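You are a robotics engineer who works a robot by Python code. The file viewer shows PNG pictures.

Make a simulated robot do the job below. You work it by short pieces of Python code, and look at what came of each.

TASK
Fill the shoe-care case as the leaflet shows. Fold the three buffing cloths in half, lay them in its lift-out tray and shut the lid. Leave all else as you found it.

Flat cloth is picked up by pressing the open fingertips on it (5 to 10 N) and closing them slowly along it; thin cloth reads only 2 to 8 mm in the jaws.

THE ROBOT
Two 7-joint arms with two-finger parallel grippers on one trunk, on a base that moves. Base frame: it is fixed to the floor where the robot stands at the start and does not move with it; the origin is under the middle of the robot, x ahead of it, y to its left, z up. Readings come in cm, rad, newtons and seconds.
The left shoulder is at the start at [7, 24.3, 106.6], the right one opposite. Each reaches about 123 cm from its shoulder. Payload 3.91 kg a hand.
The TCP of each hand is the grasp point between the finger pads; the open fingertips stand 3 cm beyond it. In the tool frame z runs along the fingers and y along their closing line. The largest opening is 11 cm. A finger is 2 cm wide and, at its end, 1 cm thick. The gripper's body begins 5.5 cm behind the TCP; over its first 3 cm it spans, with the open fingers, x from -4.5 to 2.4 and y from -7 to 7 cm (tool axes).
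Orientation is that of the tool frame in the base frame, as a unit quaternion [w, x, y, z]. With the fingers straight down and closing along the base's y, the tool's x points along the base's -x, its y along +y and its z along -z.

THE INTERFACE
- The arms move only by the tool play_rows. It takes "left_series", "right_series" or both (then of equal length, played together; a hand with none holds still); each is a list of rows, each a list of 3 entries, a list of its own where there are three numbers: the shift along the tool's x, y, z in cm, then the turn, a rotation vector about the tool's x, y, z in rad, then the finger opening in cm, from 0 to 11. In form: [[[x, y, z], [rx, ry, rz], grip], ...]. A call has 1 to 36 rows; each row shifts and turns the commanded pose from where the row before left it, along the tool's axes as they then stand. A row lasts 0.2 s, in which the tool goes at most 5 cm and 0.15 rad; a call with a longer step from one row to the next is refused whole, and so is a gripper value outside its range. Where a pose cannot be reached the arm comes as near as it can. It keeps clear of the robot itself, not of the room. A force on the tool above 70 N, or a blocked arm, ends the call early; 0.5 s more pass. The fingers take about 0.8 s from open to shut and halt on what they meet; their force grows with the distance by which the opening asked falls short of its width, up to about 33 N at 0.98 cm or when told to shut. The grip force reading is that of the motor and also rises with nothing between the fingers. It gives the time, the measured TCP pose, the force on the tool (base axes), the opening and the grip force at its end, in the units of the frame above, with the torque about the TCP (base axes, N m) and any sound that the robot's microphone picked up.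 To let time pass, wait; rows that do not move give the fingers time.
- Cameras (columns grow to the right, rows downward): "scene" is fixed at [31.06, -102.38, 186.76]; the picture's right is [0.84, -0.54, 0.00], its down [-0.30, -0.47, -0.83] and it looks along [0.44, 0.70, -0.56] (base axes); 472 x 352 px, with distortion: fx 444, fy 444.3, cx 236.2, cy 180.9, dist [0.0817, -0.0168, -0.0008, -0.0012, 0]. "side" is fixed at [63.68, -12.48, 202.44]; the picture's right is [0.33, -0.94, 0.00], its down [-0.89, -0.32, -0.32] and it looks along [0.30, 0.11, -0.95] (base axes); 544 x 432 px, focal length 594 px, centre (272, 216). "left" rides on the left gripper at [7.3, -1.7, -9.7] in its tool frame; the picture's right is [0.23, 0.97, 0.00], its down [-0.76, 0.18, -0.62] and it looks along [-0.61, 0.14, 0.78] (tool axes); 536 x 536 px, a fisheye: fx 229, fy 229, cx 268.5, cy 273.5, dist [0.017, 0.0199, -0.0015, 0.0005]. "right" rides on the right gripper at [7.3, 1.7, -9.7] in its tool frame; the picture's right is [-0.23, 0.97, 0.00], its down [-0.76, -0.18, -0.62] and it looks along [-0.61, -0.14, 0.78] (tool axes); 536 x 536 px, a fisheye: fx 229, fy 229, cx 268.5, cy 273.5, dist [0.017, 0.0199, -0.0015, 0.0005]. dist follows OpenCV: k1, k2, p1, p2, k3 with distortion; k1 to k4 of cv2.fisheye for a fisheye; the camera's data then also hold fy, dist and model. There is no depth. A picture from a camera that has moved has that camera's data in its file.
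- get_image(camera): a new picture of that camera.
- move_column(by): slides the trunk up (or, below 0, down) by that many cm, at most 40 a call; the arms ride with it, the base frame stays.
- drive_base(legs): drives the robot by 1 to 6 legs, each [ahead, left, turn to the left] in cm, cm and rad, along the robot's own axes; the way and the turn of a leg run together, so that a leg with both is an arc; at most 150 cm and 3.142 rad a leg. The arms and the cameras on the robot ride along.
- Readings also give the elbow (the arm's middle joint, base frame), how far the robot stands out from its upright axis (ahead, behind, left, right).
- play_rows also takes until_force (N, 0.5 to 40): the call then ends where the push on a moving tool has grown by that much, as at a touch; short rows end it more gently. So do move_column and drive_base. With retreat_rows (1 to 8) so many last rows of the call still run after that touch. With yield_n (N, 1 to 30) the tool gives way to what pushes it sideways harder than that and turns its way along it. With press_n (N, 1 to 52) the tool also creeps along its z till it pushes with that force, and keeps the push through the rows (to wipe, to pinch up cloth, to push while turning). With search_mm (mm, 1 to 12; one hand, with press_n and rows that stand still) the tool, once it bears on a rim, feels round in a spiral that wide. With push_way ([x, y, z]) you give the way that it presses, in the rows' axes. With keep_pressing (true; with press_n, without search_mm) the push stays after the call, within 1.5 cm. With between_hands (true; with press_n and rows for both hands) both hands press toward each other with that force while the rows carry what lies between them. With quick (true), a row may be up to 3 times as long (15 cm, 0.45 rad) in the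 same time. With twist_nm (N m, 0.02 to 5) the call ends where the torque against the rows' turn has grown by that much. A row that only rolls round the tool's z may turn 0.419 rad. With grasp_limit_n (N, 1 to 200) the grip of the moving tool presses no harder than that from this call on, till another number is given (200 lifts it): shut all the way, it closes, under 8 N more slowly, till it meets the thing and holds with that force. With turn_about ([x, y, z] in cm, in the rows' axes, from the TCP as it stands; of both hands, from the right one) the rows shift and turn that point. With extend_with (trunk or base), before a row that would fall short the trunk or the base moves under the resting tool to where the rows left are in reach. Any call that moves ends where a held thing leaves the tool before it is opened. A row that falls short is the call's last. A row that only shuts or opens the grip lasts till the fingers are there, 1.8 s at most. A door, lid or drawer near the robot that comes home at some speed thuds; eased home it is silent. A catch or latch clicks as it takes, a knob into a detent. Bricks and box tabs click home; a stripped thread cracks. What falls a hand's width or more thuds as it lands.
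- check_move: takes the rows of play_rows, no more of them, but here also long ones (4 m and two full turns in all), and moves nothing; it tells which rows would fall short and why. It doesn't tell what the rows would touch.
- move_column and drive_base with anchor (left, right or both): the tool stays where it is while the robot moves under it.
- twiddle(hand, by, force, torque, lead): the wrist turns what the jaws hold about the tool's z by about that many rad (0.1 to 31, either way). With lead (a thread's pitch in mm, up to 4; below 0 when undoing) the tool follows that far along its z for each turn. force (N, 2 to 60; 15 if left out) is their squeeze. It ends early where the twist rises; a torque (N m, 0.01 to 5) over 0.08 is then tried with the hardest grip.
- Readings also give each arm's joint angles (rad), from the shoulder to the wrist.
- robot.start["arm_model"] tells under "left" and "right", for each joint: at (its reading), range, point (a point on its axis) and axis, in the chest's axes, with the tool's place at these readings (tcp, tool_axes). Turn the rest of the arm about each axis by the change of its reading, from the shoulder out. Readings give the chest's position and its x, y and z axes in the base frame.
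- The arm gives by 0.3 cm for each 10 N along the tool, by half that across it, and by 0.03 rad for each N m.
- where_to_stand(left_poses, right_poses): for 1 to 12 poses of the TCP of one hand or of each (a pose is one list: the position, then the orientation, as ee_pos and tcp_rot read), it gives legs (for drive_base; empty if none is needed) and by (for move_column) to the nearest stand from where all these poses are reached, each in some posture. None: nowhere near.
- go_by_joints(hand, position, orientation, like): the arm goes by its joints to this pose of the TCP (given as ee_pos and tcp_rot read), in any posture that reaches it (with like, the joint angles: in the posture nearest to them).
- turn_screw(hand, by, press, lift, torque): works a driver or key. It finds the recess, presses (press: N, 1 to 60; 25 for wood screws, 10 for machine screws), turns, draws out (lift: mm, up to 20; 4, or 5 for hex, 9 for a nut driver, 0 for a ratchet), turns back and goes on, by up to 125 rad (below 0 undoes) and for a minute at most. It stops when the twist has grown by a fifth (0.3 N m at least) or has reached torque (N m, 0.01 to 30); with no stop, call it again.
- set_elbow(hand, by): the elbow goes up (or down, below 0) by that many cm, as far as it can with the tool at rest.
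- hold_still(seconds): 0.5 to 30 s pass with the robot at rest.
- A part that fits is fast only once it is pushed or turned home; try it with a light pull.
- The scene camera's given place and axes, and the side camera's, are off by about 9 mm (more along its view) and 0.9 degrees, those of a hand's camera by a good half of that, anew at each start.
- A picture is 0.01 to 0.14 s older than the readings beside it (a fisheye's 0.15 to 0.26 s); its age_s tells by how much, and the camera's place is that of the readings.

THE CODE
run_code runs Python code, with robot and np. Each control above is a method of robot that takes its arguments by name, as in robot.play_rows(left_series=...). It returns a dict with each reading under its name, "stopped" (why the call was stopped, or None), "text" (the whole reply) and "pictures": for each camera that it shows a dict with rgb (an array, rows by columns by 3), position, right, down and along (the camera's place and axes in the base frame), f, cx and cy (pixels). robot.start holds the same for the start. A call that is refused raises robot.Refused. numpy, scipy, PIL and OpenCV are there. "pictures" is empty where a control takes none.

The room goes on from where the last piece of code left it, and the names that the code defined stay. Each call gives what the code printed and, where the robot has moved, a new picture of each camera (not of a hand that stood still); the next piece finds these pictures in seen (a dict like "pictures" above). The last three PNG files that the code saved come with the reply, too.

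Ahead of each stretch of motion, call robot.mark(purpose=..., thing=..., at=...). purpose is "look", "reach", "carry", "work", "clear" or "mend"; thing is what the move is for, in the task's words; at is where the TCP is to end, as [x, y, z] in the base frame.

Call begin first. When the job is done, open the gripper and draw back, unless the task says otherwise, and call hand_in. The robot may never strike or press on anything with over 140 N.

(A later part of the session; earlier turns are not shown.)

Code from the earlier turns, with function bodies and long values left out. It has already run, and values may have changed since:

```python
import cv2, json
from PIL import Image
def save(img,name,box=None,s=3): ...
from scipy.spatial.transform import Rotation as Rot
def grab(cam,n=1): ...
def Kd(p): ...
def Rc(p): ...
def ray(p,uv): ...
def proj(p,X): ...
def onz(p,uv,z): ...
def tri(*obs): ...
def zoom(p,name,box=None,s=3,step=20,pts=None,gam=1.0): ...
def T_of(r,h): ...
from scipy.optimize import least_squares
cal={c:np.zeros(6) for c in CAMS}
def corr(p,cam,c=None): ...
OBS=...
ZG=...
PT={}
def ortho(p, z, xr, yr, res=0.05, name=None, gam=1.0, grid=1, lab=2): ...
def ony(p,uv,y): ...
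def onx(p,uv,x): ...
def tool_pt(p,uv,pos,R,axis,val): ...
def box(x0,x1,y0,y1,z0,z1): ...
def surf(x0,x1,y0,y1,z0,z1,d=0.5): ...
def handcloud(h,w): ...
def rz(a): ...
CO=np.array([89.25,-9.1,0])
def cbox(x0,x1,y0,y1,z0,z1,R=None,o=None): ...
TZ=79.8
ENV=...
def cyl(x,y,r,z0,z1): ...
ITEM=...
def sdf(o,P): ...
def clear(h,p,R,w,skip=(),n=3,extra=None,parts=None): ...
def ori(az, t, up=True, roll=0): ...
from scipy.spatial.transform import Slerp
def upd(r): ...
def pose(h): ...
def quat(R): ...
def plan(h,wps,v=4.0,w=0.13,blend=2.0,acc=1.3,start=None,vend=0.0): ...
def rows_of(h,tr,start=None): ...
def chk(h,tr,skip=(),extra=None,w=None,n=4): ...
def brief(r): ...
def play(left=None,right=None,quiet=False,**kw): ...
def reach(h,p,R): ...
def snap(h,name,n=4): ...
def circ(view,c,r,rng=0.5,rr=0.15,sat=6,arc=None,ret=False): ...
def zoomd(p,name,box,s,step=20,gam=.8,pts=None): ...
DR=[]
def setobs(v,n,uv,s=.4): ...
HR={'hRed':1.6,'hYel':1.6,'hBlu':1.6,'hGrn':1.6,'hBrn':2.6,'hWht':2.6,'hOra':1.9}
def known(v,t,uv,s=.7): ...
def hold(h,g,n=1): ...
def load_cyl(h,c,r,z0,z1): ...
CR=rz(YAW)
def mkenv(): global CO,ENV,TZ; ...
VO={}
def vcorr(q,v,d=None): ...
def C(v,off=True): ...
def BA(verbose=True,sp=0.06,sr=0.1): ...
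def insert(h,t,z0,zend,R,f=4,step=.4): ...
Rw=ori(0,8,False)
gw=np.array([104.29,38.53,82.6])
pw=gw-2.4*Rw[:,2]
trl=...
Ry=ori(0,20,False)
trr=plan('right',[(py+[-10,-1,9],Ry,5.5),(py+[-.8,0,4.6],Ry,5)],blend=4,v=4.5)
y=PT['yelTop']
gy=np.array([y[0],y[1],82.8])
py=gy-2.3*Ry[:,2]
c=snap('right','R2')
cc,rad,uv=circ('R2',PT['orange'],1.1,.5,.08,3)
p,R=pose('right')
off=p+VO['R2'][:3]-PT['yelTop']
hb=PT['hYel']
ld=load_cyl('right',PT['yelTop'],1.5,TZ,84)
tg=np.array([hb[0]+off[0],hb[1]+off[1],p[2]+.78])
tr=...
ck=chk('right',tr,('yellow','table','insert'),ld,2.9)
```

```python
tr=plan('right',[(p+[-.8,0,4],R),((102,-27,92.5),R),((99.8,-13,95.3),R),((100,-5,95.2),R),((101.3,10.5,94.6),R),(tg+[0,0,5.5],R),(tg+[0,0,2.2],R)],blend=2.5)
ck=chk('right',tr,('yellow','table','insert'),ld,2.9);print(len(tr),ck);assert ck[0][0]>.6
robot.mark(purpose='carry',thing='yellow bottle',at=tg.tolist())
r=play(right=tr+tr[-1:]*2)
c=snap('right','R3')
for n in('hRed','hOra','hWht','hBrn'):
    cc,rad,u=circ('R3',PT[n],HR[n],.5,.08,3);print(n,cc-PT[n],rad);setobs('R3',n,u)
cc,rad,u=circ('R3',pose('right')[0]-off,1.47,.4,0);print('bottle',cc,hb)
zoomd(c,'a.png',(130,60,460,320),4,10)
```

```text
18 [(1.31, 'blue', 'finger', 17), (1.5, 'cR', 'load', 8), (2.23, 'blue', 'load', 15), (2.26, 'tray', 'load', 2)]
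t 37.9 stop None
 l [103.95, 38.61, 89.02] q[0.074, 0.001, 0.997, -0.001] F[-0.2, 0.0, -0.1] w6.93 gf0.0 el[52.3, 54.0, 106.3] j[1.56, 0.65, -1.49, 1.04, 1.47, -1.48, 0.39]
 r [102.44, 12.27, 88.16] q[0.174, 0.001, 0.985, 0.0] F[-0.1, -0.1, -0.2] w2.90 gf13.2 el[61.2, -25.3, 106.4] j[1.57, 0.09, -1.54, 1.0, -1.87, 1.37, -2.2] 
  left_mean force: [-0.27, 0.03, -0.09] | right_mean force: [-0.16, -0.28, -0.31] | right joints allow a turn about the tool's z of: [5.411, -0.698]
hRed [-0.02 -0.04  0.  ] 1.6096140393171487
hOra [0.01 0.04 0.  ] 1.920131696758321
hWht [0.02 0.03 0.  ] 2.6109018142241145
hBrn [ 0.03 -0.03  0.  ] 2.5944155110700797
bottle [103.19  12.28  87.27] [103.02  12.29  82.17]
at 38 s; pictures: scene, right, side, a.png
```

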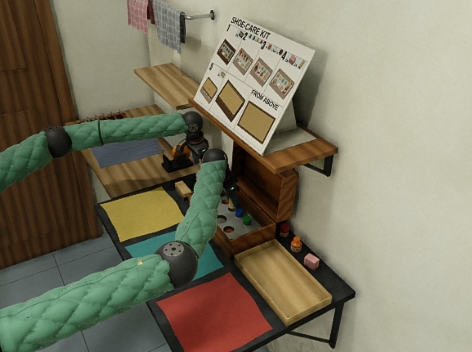

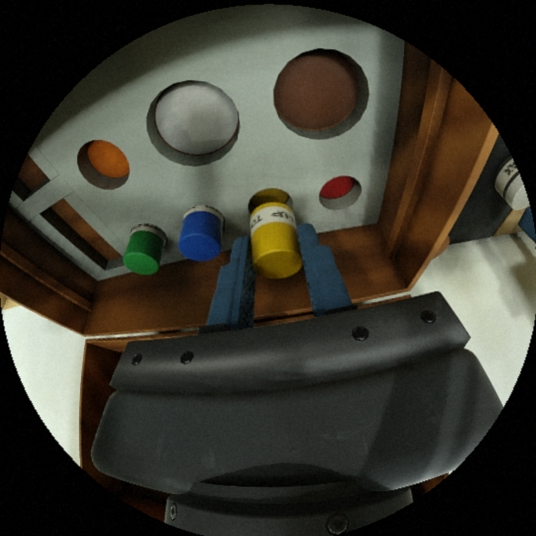

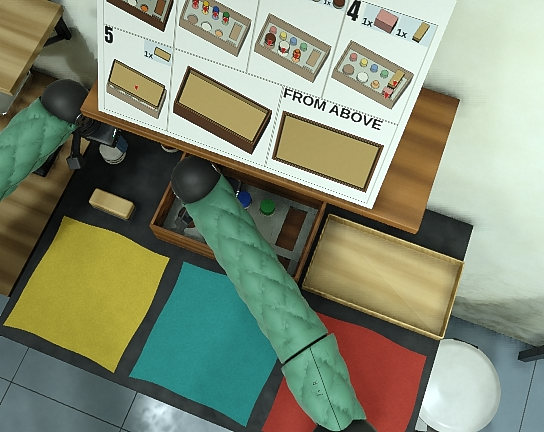

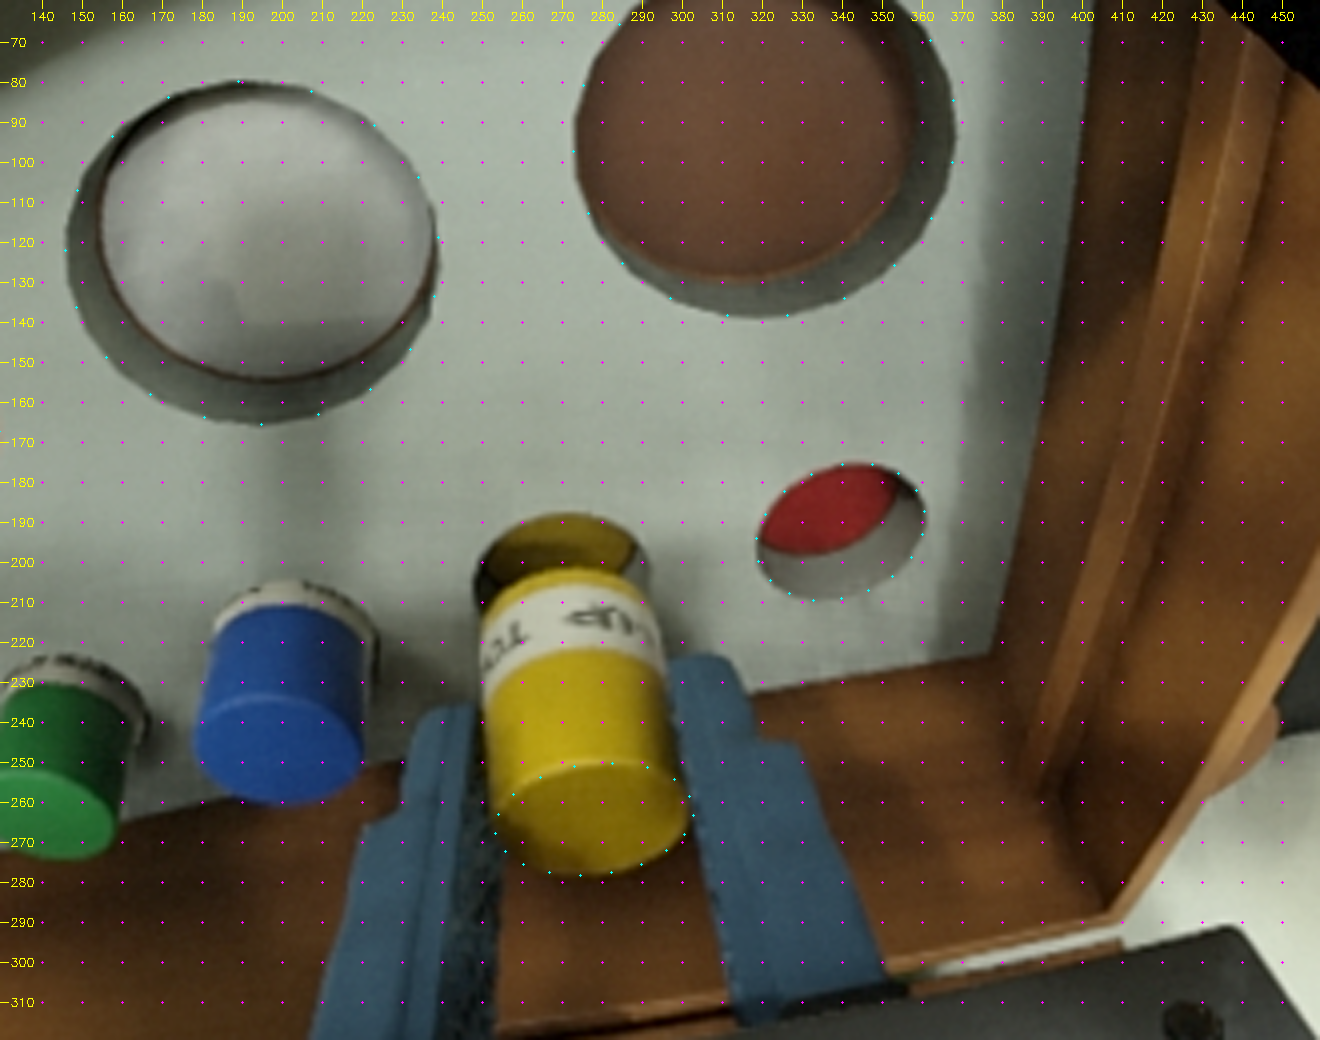

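```python
p,R=pose('right')
cc,rad,u=circ('R3',[103.2,12.28,p[2]-85.01+80.12],1.45,.4,0,arc=(125,235));print('bottom',cc)
cb=(cc[:2]+np.array([103.22,12.28]))/2;DR.clear()
d=PT['hYel'][:2]-cb;print(d)
assert np.hypot(*d)<.45
r=insert('right',p[:2]+d,p[2],85.8,Ry)
```

```text
bottom [103.14  12.24  83.27]
[-0.16  0.03]
t 40.4 stop stopped in row 9 (right hand): the force on the tool changed by as much as was asked; the commanded pose now lies on the row's line, as far along as the tool got
 l [103.89, 38.58, 89.0] q[0.074, 0.002, 0.997, -0.001] F[-0.1, -0.1, 0.1] w6.93 gf0.0 el[52.3, 54.1, 106.3] j[1.56, 0.65, -1.49, 1.05, 1.46, -1.48, 0.39]
 r [102.28, 12.23, 85.8] q[0.174, 0.001, 0.985, 0.0] F[-0.3, 0.0, -0.4] w2.90 gf12.3 el[61.2, -25.5, 105.2] j[1.55, 0.09, -1.56, 1.01, -1.89, 1.35, -2.19] 
  right joints allow a turn about the tool's z of: [5.585, -0.698] | stopped in row 9 (right hand): the force on the tool changed by as much as was asked; the commanded pose now lies on the row's line, as far along as the tool got
at 40 s; pictures: scene, right, side
```

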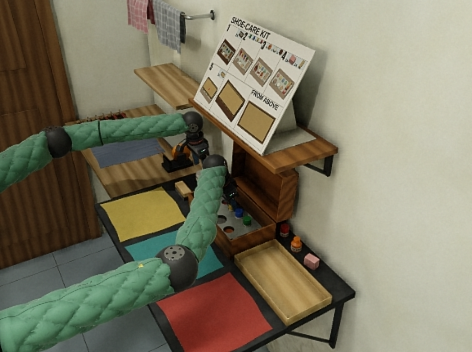

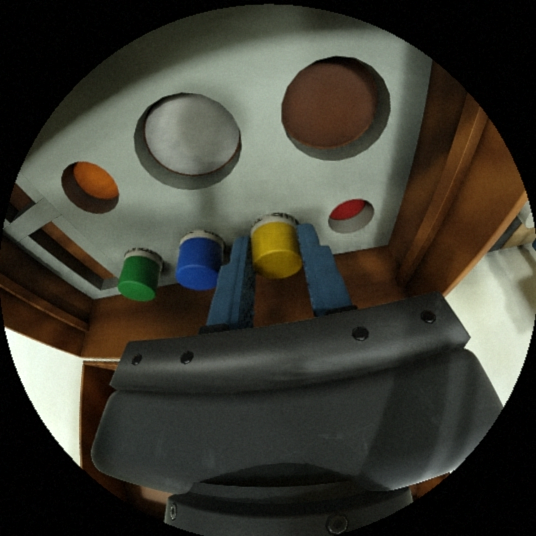

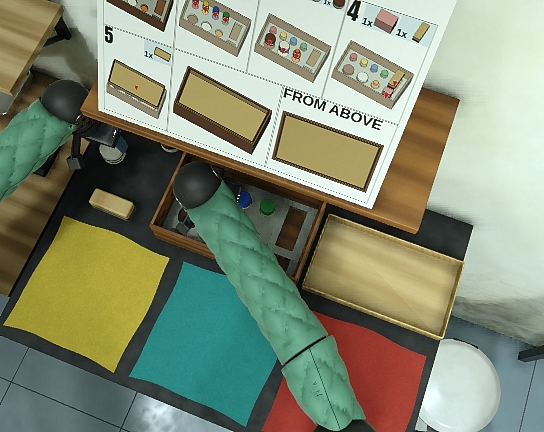

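```python
snap('right','R4')
for n in('hRed','hOra','hWht','hBrn'):
    cc,rad,u=circ('R4',PT[n],HR[n],.5,.08,3);setobs('R4',n,u)
DR.clear()
BA(False)
def tocase(P): return (np.array(P)-CO)@CR
def wire(o):
    c,Rm,h=o[1:];E=[]
    for ax in range(3):
        b,d=[i for i in range(3) if i!=ax]
        for s1 in(-1,1):
            for s2 in(-1,1):
                t=np.zeros((40,3));t[:,ax]=np.linspace(-h[ax],h[ax],40);t[:,b]=s1*h[b];t[:,d]=s2*h[d];E.append(c+t@Rm.T)
    return E
def overlay(v,keys,name,box,s,gam=.7,objs=()):
    p=C(v);zoom(p,name,box,s,20,None,gam);im=np.array(Image.open(name))
    for o in [ENV[k] for k in keys]+list(objs):
        for e in wire(o):
            ok=((e-p['position'])@p['along'])>0.5
            for u,w in proj(p,e[ok]) if ok.any() else []:
                cv2.circle(im,(int((u-box[0]+.5)*s),int((w-box[1]+.5)*s)),1,(0,255,255),-1)
    Image.fromarray(im).save(name)
overlay('L3',['cR','ledR','lidR'],'a.png',(20,40,200,400),3.5)
overlay('L2',['cL','ledL'],'b.png',(0,140,420,280),3.3)
overlay('S0',['cR','lidR','cF'],'c.png',(220,160,310,265),10)
print(tocase(onz(C('R3'),(377.5,223.5),82.17)))
```

```text
rms 0.52 [('D1', 'yelBL', [0.1, -2.3]), ('R1', 'pkFL', [1.1, -1.7])]
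[[17.61 30.89 82.17]]
at 40 s; pictures: a.png, b.png, c.png
```

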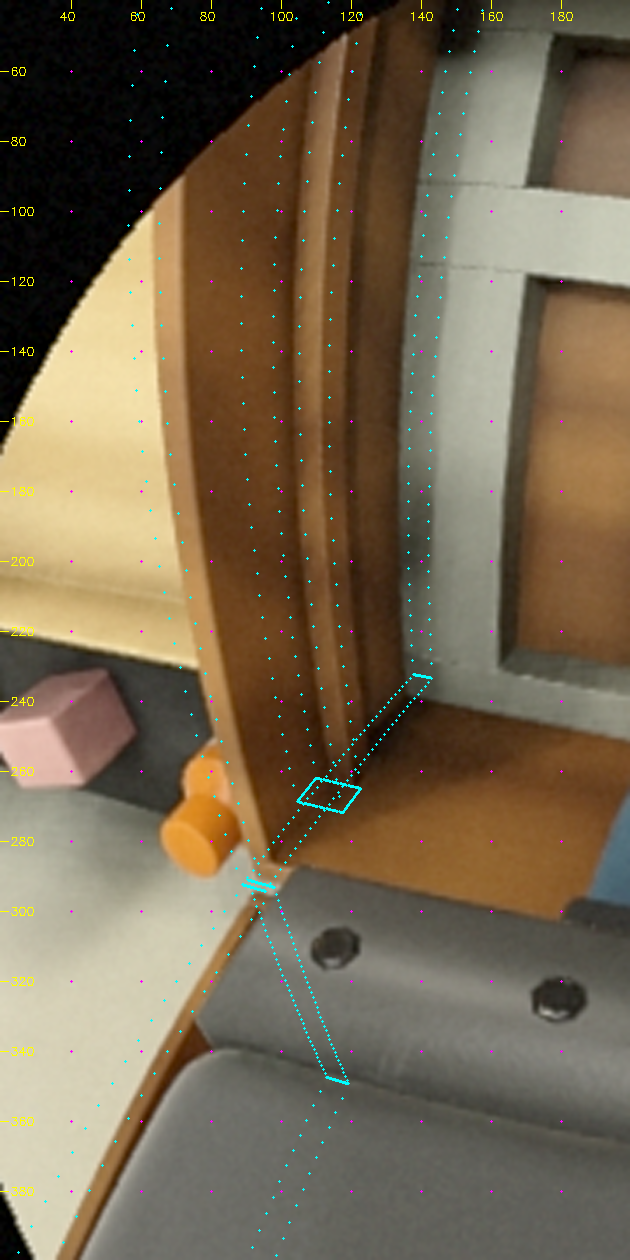

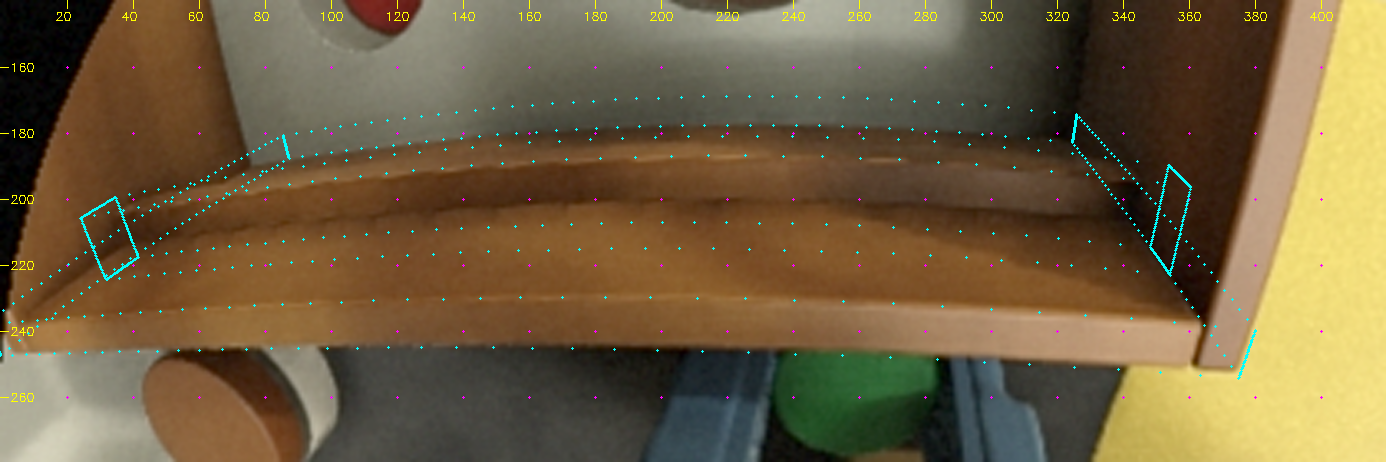

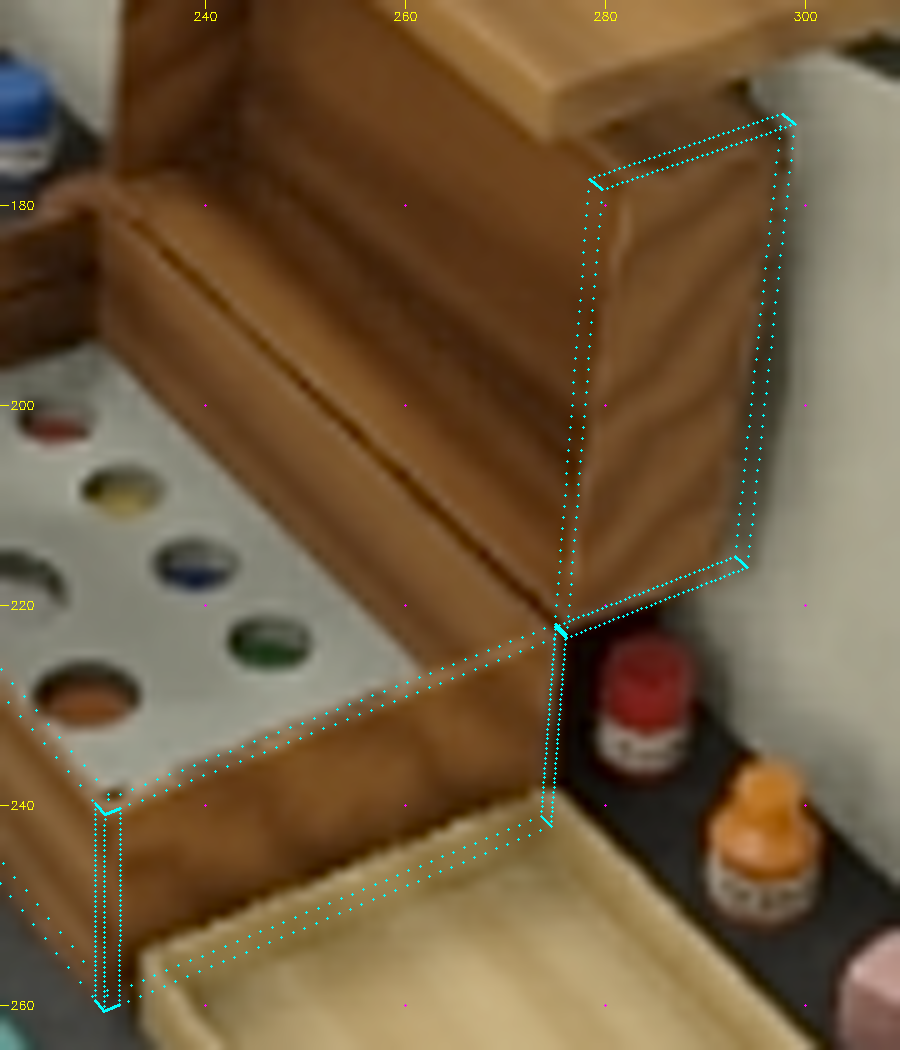

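```python
zoom(C('L4'),'a.png',(0,40,180,340),4.2,10,gam=.6)
zoom(C('R4'),'b.png',(350,40,536,340),4.2,10,gam=.6)
zoom(C('L8'),'c.png',(0,100,140,380),4.5,10,gam=.6)
```

```text
at 40 s; pictures: a.png, b.png, c.png
```

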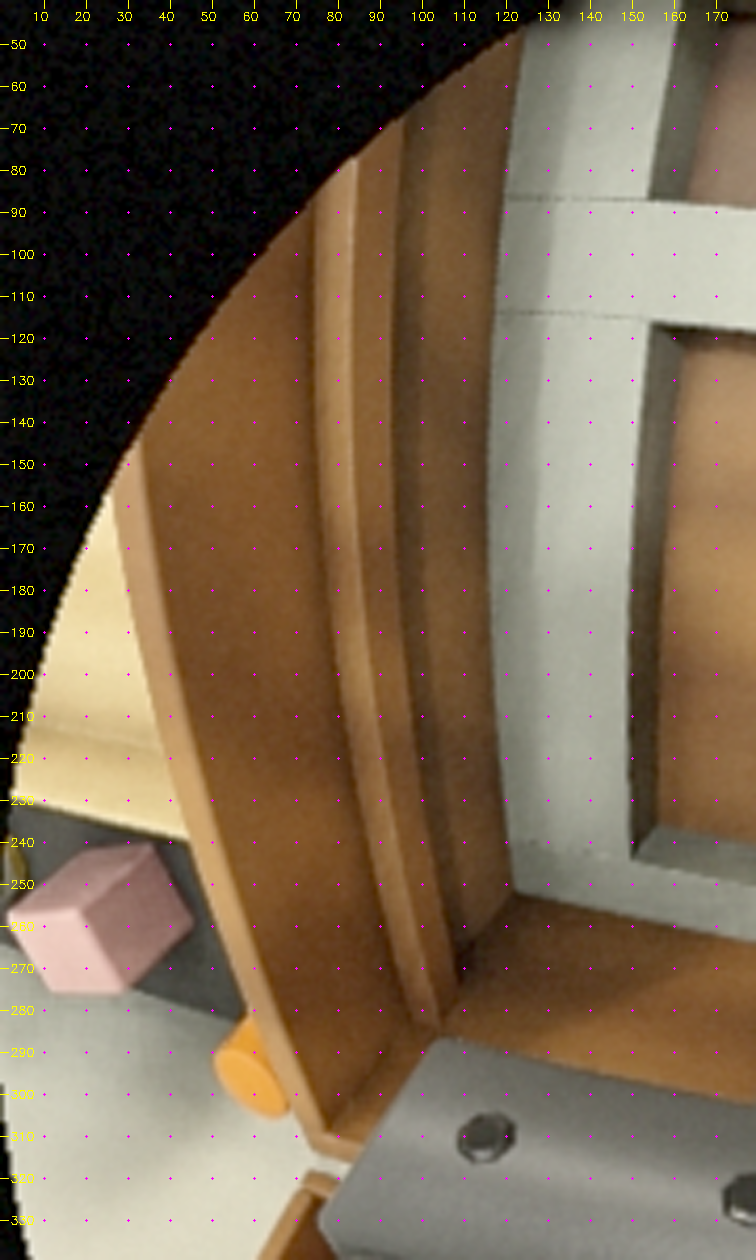

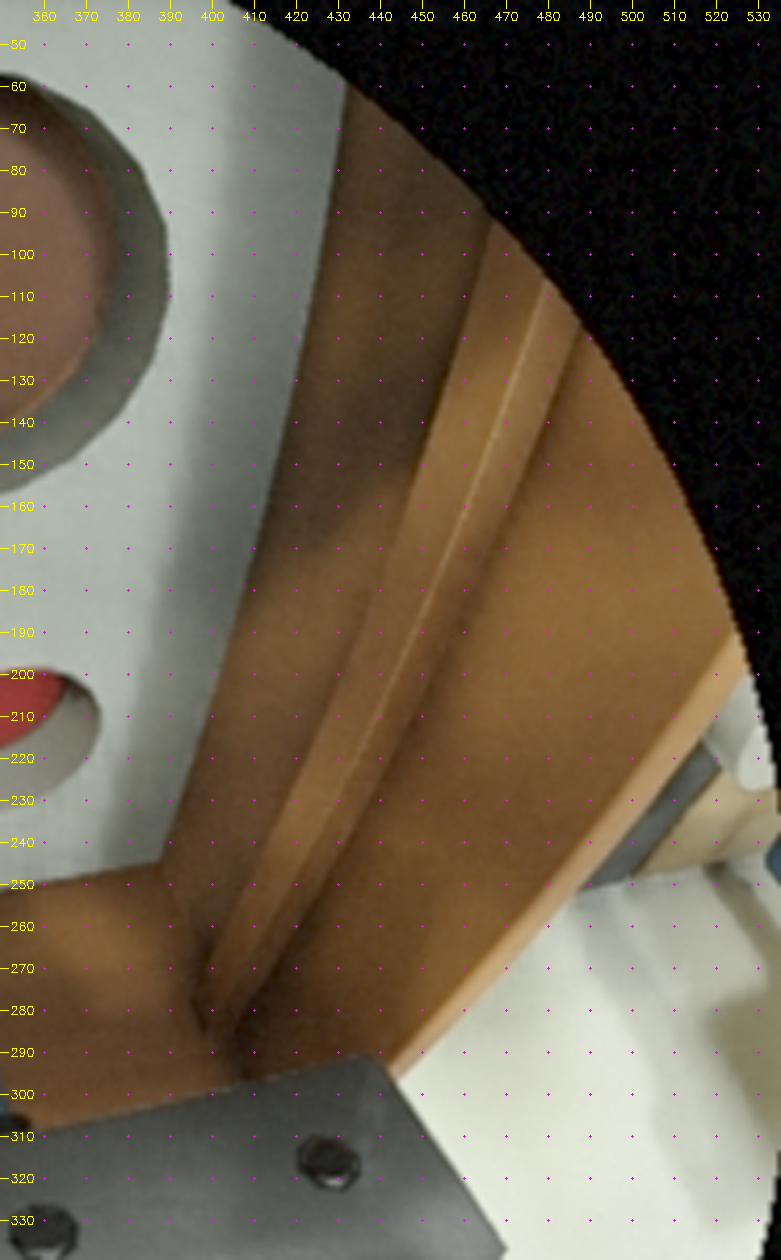

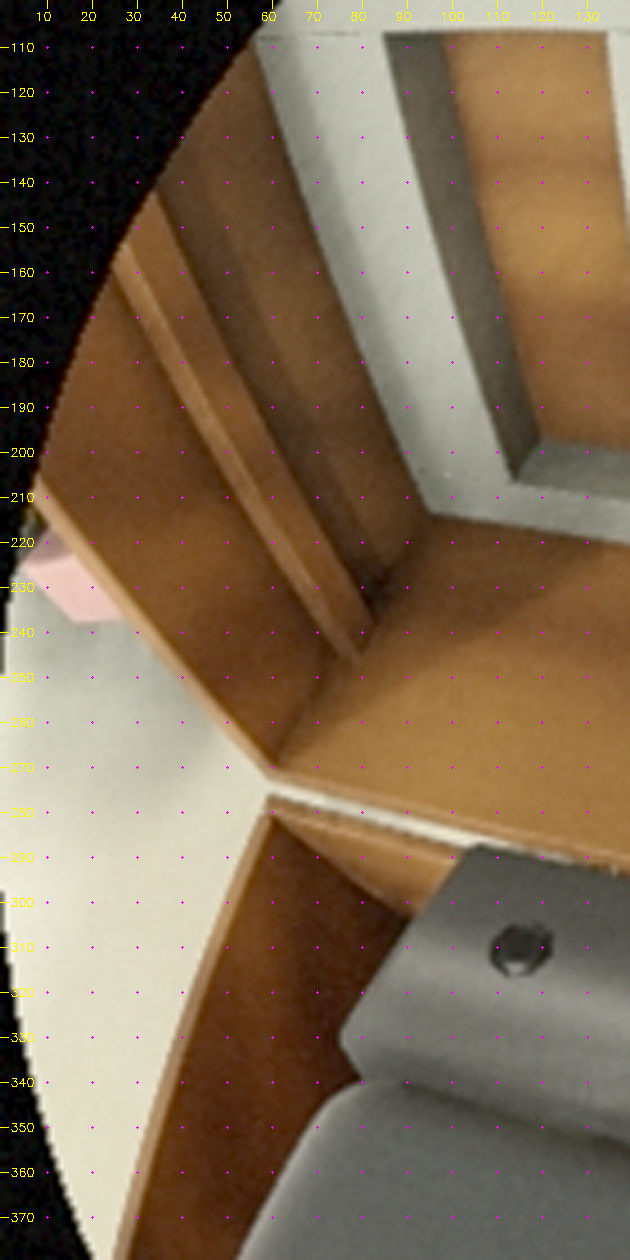

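```python
E=[('L4','Ri',[(120.5,80),(116,150),(117.5,200),(121.5,251)]),('L8','Ri',[(56,108),(78,170),(95,213)]),
('L4','Rlb',[(93.5,100),(94,150),(97.5,200),(106,255)]),('L8','Rlb',[(34,142),(55,188),(83,235)]),
('L4','Rlt',[(83.5,100),(83.5,150),(87.5,200),(98,260)]),('L8','Rlt',[(28,155),(50,197),(79.5,246)]),
('L4','Rlw',[(74,100),(75.5,150),(80,200),(92,260)]),('L8','Rlw',[(25,160),(50,204)]),
('L4','Rr',[(33,148),(42.5,200),(56,250),(78,308)]),('L8','Rr',[(9,205),(61,269.5)]),
('L4','Ro',[(26,160),(34.5,200),(48.5,250),(72.5,312)]),('L8','Ro',[(8,212),(59,273)]),
('R4','Li',[(431.5,60),(415,150),(388,244)]),('R4','Llb',[(467,92),(449.5,150),(424,212)]),('L2','Llb',[(230,177.5),(300,180.5),(140,181.5)]),
('R4','Llt',[(479,108),(463,153),(436,212)]),('L2','Llt',[(230,186.5),(300,190),(140,190)]),
('R4','Llw',[(488,118),(467,170),(440,222)]),('L2','Llw',[(230,200),(300,203.5),(140,202.5)]),
('R4','Lr',[(524,190),(480,248),(441,292.5)]),('L2','Lr',[(230,229.5),(300,233),(140,230)]),
('R4','Lo',[(527,201),(485,252),(444.5,296)]),('L2','Lo',[(230,244.7),(300,247.5),(140,244.5)]),
('L4','Bi',[(122,252),(179,263)]),('L8','Bi',[(95,213.5),(139,220.5)]),('R4','Bi',[(388,244.5),(351,251.5)]),
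('L4','Br',[(78,308.3),(86,310.5)]),('L8','Br',[(61,269.7),(139,289)]),('L4','Bo',[(73,312.5),(83,316)]),('L8','Bo',[(59,273.3),(100,283.5)]),
('L2','Fr',[(362,250),(386,140)]),('L2','Fo',[(376,252),(404,140)]),('L2','Fi',[(322.5,181),(328.5,140)])]
def lines(x):
    ox,oy,yaw,Dx,Wy,t,zr,zl,lw,lt=x;zi=82.17;Ld={}
    for s,y0,sg in(('R',0,1),('L',Wy,-1)):
        for k,(dy,z) in dict(i=(0,zi),lb=(lw,zl-lt),lt=(lw,zl),lw=(0,zl),r=(0,zr),o=(-t,zr)).items(): Ld[s+k]=([0,y0+sg*dy,z],[1,0,0])
    for s,x0,sg in(('F',0,1),('B',Dx,-1)):
        for k,(dx,z) in dict(i=(0,zi),r=(0,zr),o=(-t,zr)).items(): Ld[s+k]=([x0+sg*dx,0,z],[0,1,0])
    Rm=rz(yaw);return {k:(np.array([ox,oy,0])+Rm@a,Rm@b) for k,(a,b) in Ld.items()}
RY=[(C(v)['position'],ray(C(v),u),k) for v,k,u in E]
def f(x):
    Ld=lines(x);out=[]
    for o,rs,k in RY:
        a,d=Ld[k];n=np.cross(a-o,d);out+=list(229*rs@n/np.linalg.norm(n))
    return out
s=least_squares(f,[89.35,-8.7,-.029,17.05,30.2,.6,88.9,85.5,.6,.8],loss='soft_l1');CM=s.x
print(dict(zip('ox oy yaw Dx Wy t zr zl lw lt'.split(),s.x.round(3))),np.std(s.fun),np.abs(s.fun).max())
print('lid corner',tri((C('L4'),(74,319)),(C('L8'),(59.5,276.5)),(C('S0'),(276.5,221.8))))
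print('lid back low',tri((C('R1'),(515.3,242.3)),(C('S0'),(291,216))))
print('lid rim pts',ony(C('L8'),[(59,276.5),(40,320),(25,378)],-9.65),ony(C('S0'),[(281.5,178),(298,173),(291,216)],-9.75))
```

```text
{'ox': np.float64(89.403), 'oy': np.float64(-8.529), 'yaw': np.float64(-0.027), 'Dx': np.float64(16.939), 'Wy': np.float64(29.96), 't': np.float64(0.635), 'zr': np.float64(88.668), 'zl': np.float64(86.043), 'lw': np.float64(0.626), 'lt': np.float64(0.813)} 0.9412223831637865 3.3582584910445017
lid corner (array([107.3 ,  -9.58,  88.96]), [[-0.3, 0.6], [0.4, 0.7], [-0.1, 0.3]])
lid back low (array([114.22,  -8.77,  88.13]), [[-0.7, 0.9], [-0.3, 0.1]])
lid rim pts [[107.23  -9.65  88.94]
 [107.31  -9.65  93.02]
 [107.87  -9.65  97.86]] [[107.82  -9.75 107.06]
 [114.62  -9.75 106.65]
 [113.5   -9.75  89.13]]
at 40 s; pictures: none, as the robot has not moved
```

```python
YAW=-0.0275;CR=rz(YAW)
def mkenv(lid=93.):
    global CO,ENV,TZ
    TZ=80.1;CO=np.array([88.75,-9.2,0]);RZ=88.8;W=31.3;Dp=18.2
    ENV={'table':cbox(-32,26.8,-31.5,56,TZ-2,TZ),'wall':cbox(26.85,40,-200,200,0,250),
    'shelf':cbox(4.8,27,-15.2,37.8,121.2,123.2),'leaflet':cbox(6,26,-10,35,123,150),
    'brR':cbox(15,27,-15,-11,112,121),'brL':cbox(15,27,33,37.5,112,121),
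    'cF':cbox(0,.62,0,W,TZ,RZ),'cB':cbox(Dp-.62,Dp,0,W,TZ,RZ),'cR':cbox(0,Dp,0,.62,TZ,RZ),'cL':cbox(0,Dp,W-.62,W,TZ,RZ),
    'ledR':cbox(0,18,0,1.25,85.2,86.05),'ledL':cbox(0,18,W-1.25,W,85.2,86.05),'insert':cbox(0,18,0,W,TZ,82.17),
    'tray':cbox(0.5,17.4,-30.9,-1.3,TZ,82.95)}
    H=CO+CR@[Dp+.15,0,RZ];RL=CR@Rot.from_rotvec([0,np.radians(lid),0]).as_matrix()
    for k,b in dict(lidR=(-Dp-.15,-.15,0,.62,.1,6.9),lidL=(-Dp-.15,-.15,W-.62,W,.1,6.9),lidB=(-.75,-.05,0,W,.1,6.9),lidT=(-Dp-.15,-Dp+.5,0,W,.1,6.9),lidP=(-Dp-.15,-.15,0,W,6.2,6.9)).items(): ENV[k]=cbox(*b,RL,H)
mkenv()
ITEM['yellow']=cyl(103.02,12.29,1.5,TZ,84.8);ITEM['red']=cyl(112.23,-8.17,1.48,TZ,84.05)
ITEM['orange']=cyl(111.27,-15.9,1.8,TZ,82.9);ITEM['orangecap']=cyl(111.27,-15.9,1.15,TZ,84.75)
pk=np.array([PT[k] for k in('pkFL','pkBL','pkBR','pkFR')]);print(pk);pc=pk.mean(0)
ITEM['pink']=cbox(-1.45,1.45,-2.15,2.15,TZ,82.7,rz(.17),np.array([pc[0],pc[1],0]))
best=[]
for az in range(48,72,3):
  for t in range(42,62,3):
    for gz in(82.5,82.9,83.2):
      for dz in (2.2,2.6):
        R=ori(az,t,True);g=np.array([112.23,-8.17,gz]);p=g-R[:,2]*dz
        c=clear('right',p,R,3.8,('red',))
        best.append((c[0][0],az,t,gz,dz,c))
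best.sort(key=lambda a:-a[0])
for b in best[:14]: print(b)
overlay('S0',['cR','lidR'],'c.png',(220,160,310,265),8)
overlay('R1',['lidR'],'b.png',(436,130,536,300),6)
```

```text
[[109.19 -22.91  82.87]
 [111.84 -22.17  82.87]
 [112.71 -26.25  82.87]
 [109.85 -26.99  82.87]]
(0.52, 60, 57, 82.9, 2.6, [(0.52, 'cB', 'finger'), (0.52, 'cR', 'finger'), (0.53, 'wall', 'finger')])
(0.52, 60, 57, 83.2, 2.6, [(0.52, 'cB', 'finger'), (0.52, 'cR', 'finger'), (0.53, 'wall', 'finger')])
(0.51, 60, 54, 82.9, 2.6, [(0.51, 'cB', 'finger'), (0.51, 'cR', 'finger'), (0.51, 'wall', 'finger')])
(0.51, 60, 54, 83.2, 2.6, [(0.51, 'cB', 'finger'), (0.51, 'cR', 'finger'), (0.51, 'wall', 'finger')])
(0.5, 60, 51, 82.9, 2.6, [(0.5, 'wall', 'finger'), (0.51, 'cB', 'finger'), (0.51, 'cR', 'finger')])
(0.5, 60, 51, 83.2, 2.6, [(0.5, 'wall', 'finger'), (0.51, 'cB', 'finger'), (0.51, 'cR', 'finger')])
(0.5, 63, 57, 82.9, 2.6, [(0.5, 'wall', 'finger'), (0.51, 'orangecap', 'body'), (0.72, 'cB', 'finger')])
(0.5, 63, 57, 83.2, 2.6, [(0.5, 'wall', 'finger'), (0.66, 'orangecap', 'body'), (0.72, 'cB', 'finger')])
(0.49, 63, 54, 82.9, 2.6, [(0.49, 'wall', 'finger'), (0.66, 'orangecap', 'body'), (0.72, 'cB', 'finger')])
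(0.49, 63, 54, 83.2, 2.6, [(0.49, 'wall', 'finger'), (0.72, 'cB', 'finger'), (0.72, 'cR', 'finger')])
(0.48, 60, 54, 82.5, 2.6, [(0.48, 'cR', 'body'), (0.51, 'cB', 'finger'), (0.51, 'wall', 'finger')])
(0.48, 63, 54, 82.5, 2.6, [(0.48, 'orangecap', 'body'), (0.49, 'wall', 'finger'), (0.72, 'cB', 'finger')])
(0.47, 63, 51, 82.5, 2.6, [(0.47, 'wall', 'finger'), (0.61, 'orangecap', 'body'), (0.71, 'cR', 'body')])
(0.47, 63, 51, 82.9, 2.6, [(0.47, 'wall', 'finger'), (0.72, 'cB', 'finger'), (0.72, 'cR', 'finger')])
at 40 s; pictures: c.png, b.png
```

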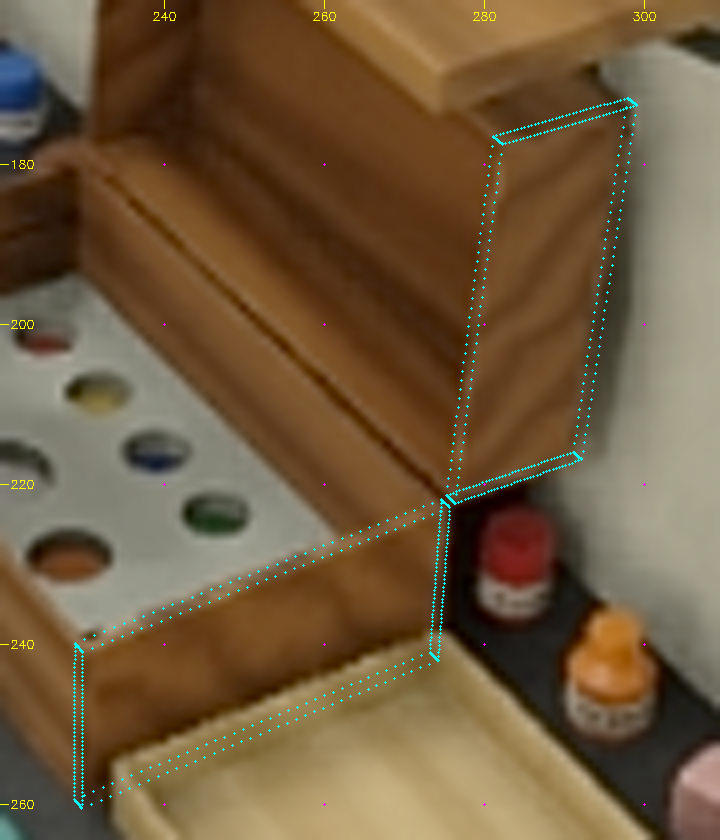

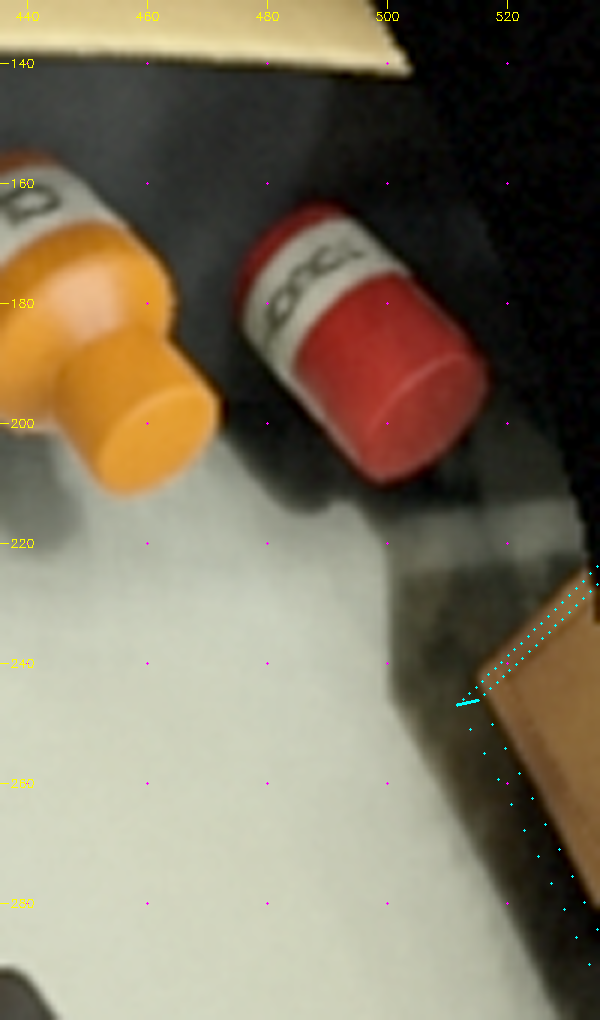

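```python
Rr=ori(61,52,True);gr=np.array([112.23,-8.17,83.0]);prd=gr-2.5*Rr[:,2];print(prd,clear('right',prd,Rr,3.8,('red',),6))
gh=np.array([PT['hRed'][0],PT['hRed'][1],83.78])
for az in range(10,66,5):
    R=ori(az,52,True);print(az,clear('right',gh-2.5*R[:,2],R,3.7,('red','insert'),3))
# best escape positions
def bestnear(h,p0,R,w,skip,dist,extra=None,N=300,seed=0,up=0):
    rs=np.random.RandomState(seed);b=[]
    for i in range(N):
        d=rs.randn(3);d/=np.linalg.norm(d)
        if d[1]>0 or d[2]<0: continue
        b.append((clear(h,p0+d*dist,R,w,skip,1,extra)[0],(d*dist).round(2).tolist()))
    return sorted(b,key=lambda a:-a[0][0])[:2]
for dist in(1,2,3,4.5,6,8): print(dist,bestnear('right',prd,Rr,3.8,(),dist,N=500))
```

```text
[111.27  -9.89  84.54] [(0.46, 'wall', 'finger'), (0.58, 'cB', 'finger'), (0.58, 'cR', 'finger'), (0.76, 'ledR', 'finger'), (0.87, 'orangecap', 'body'), (0.99, 'lidB', 'finger')]
10 [(-0.3, 'cF', 'body'), (-0.28, 'cL', 'body'), (0.01, 'ledL', 'finger')]
15 [(-0.24, 'cF', 'body'), (0.18, 'ledL', 'finger'), (0.21, 'cL', 'body')]
20 [(-0.08, 'cF', 'body'), (0.09, 'yellow', 'finger'), (0.36, 'ledL', 'finger')]
25 [(-0.1, 'yellow', 'finger'), (0.18, 'cF', 'body'), (0.54, 'ledL', 'finger')]
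30 [(-0.26, 'yellow', 'finger'), (0.54, 'cF', 'body'), (0.61, 'ledL', 'finger')]
35 [(-0.31, 'yellow', 'finger'), (0.7, 'ledL', 'finger'), (0.79, 'cL', 'finger')]
40 [(-0.22, 'yellow', 'finger'), (0.81, 'ledL', 'finger'), (0.88, 'cL', 'finger')]
45 [(-0.15, 'yellow', 'finger'), (0.9, 'ledL', 'finger'), (0.98, 'cL', 'finger')]
50 [(-0.15, 'yellow', 'finger'), (1.0, 'ledL', 'finger'), (1.1, 'cL', 'finger')]
55 [(0.1, 'yellow', 'finger'), (1.06, 'cB', 'finger'), (1.12, 'ledL', 'finger')]
60 [(0.16, 'yellow', 'finger'), (1.01, 'cB', 'finger'), (1.14, 'blue', 'body')]
65 [(0.22, 'yellow', 'finger'), (0.72, 'blue', 'body'), (0.98, 'cB', 'finger')]
1 [((0.42, 'red', 'finger'), [-0.36, -0.66, 0.66]), ((0.41, 'red', 'finger'), [-0.25, -0.49, 0.83])]
2 [((0.6, 'red', 'finger'), [-0.5, -0.98, 1.67]), ((0.59, 'cB', 'finger'), [-0.73, -1.32, 1.32])]
3 [((1.01, 'orangecap', 'finger'), [-0.85, -2.44, 1.52]), ((0.99, 'lidB', 'finger'), [-0.6, -1.97, 2.19])]
4.5 [((1.22, 'cB', 'finger'), [-1.46, -3.31, 2.68]), ((1.21, 'cB', 'finger'), [-1.19, -3.16, 2.97])]
6 [((1.29, 'orangecap', 'finger'), [-1.09, -4.73, 3.53]), ((1.27, 'lidB', 'finger'), [-1.58, -4.21, 3.97])]
8 [((1.92, 'orangecap', 'finger'), [-2.59, -5.88, 4.77]), ((1.89, 'orangecap', 'finger'), [-2.68, -5.87, 4.74])]
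at 40 s; pictures: none, as the robot has not moved
```

```python
res_=[]
for t in(44,46,48,50,52):
  for gz in(83.0,83.2,83.4):
    for dz in(2.3,2.6):
        a=max((clear('right',np.array([112.23,-8.17,gz])-dz*ori(az,t)[:,2],ori(az,t),3.8,('red',),1)[0],az) for az in(58,60,62,64))
        b=max((clear('right',np.array([103.17,17.5,gz+.78])-dz*ori(az,t)[:,2],ori(az,t),3.5,('red','insert'),1)[0],az) for az in(12,16,20,55,60,65,70))
        res_.append((min(a[0][0],b[0][0]),t,gz,dz,a,b))
for x in sorted(res_,key=lambda a:-a[0])[:10]: print(x)
```

```text
(0.5, 52, 83.4, 2.6, ((0.5, 'wall', 'finger'), 60), ((0.67, 'yellow', 'finger'), 70))
(0.49, 50, 83.2, 2.6, ((0.49, 'wall', 'finger'), 60), ((0.6, 'yellow', 'finger'), 70))
(0.49, 50, 83.4, 2.6, ((0.49, 'wall', 'finger'), 60), ((0.78, 'yellow', 'finger'), 70))
(0.48, 52, 83.2, 2.6, ((0.5, 'wall', 'finger'), 60), ((0.48, 'yellow', 'finger'), 70))
(0.47, 48, 83.0, 2.6, ((0.47, 'wall', 'finger'), 62), ((0.55, 'yellow', 'finger'), 70))
(0.47, 48, 83.2, 2.6, ((0.47, 'wall', 'finger'), 62), ((0.72, 'yellow', 'finger'), 70))
(0.47, 48, 83.4, 2.6, ((0.47, 'wall', 'finger'), 62), ((0.85, 'cB', 'body'), 70))
(0.44, 50, 83.0, 2.6, ((0.49, 'wall', 'finger'), 60), ((0.44, 'yellow', 'finger'), 70))
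(0.39, 52, 83.2, 2.3, ((0.39, 'wall', 'finger'), 60), ((0.53, 'yellow', 'finger'), 70))
(0.39, 52, 83.4, 2.3, ((0.39, 'wall', 'finger'), 60), ((0.64, 'yellow', 'finger'), 70))
at 40 s; pictures: none, as the robot has not moved
```

```python
Rr=ori(61,49,True);gr=np.array([112.23,-8.17,83.15]);prd=gr-2.5*Rr[:,2]
def mid(Ra,Rb_,f): return Slerp([0,1],Rot.from_matrix([Ra,Rb_]))(f).as_matrix()
p,R=pose('right');pre=prd+[-2.0,-4.8,4.0]
tr=plan('right',[(p+[-.3,0,4],R,4.0),((100.5,10,93.8),R,4),((99.5,-8,94.5),mid(R,Rr,.4),3.9),((102,-17,93.5),mid(R,Rr,.85),3.9),(pre+[-1.5,-1.8,2],Rr,3.8),(pre,Rr,3.8)],blend=2.5,start=(p,R,3.9))
ck=chk('right',tr,('yellow','insert'),w=3.9,n=6);print(len(tr),ck)
print(robot.check_move(right_series=rows_of('right',tr+[(prd,Rr,3.8)]))['text'])
assert ck[0][0]>.6
robot.mark(purpose='clear',thing='yellow bottle',at=(p+[0,0,4]).tolist())
play(right=hold('right',3.9,2),quiet=True)
robot.mark(purpose='reach',thing='red bottle',at=prd.tolist())
r=play(right=tr+tr[-1:]*2)
c=snap('right','R5')
cc,rad,uv=circ('R5',[112.23,-8.17,84.0],1.47,.6,.05,3);print('red',cc,rad)
zoomd(c,'a.png',(100,60,460,340),3.5,20,gam=.6)
overlay('R5',['cR','lidR'],'b.png',(100,60,460,340),3.5,gam=.6,objs=[cbox(26.85,26.86,-15,15,80.1,80.11)])
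```

```text
24 [(0.82, 'blue', 'finger', 0), (1.46, 'orangecap', 'finger', 23), (1.54, 'lidB', 'finger', 23), (1.62, 'lidR', 'finger', 23), (1.63, 'cB', 'finger', 23), (1.63, 'cR', 'finger', 23)]
every row is in reach
t 46.4 stop None
 l [103.87, 38.55, 89.05] q[0.074, 0.002, 0.997, -0.001] F[-0.1, -0.1, 0.2] w6.93 gf0.0 el[52.2, 54.1, 106.3] j[1.56, 0.65, -1.49, 1.04, 1.47, -1.48, 0.39]
 r [109.35, -14.65, 88.72] q[-0.211, 0.785, 0.461, 0.356] F[-0.3, -0.4, -0.3] w3.89 gf0.1 el[55.4, -46.3, 95.8] j[1.32, 0.48, -1.12, 1.02, -1.42, 1.03, -0.71] 
  left_mean force: [-0.08, -0.04, 0.11] | right_mean force: [-0.26, -0.31, -0.28] | right joints allow a turn about the tool's z of: [3.84, -2.269]
red [112.36  -8.08  84.  ] 1.5028147152363727
at 46 s; pictures: scene, right, side, a.png, b.png
```

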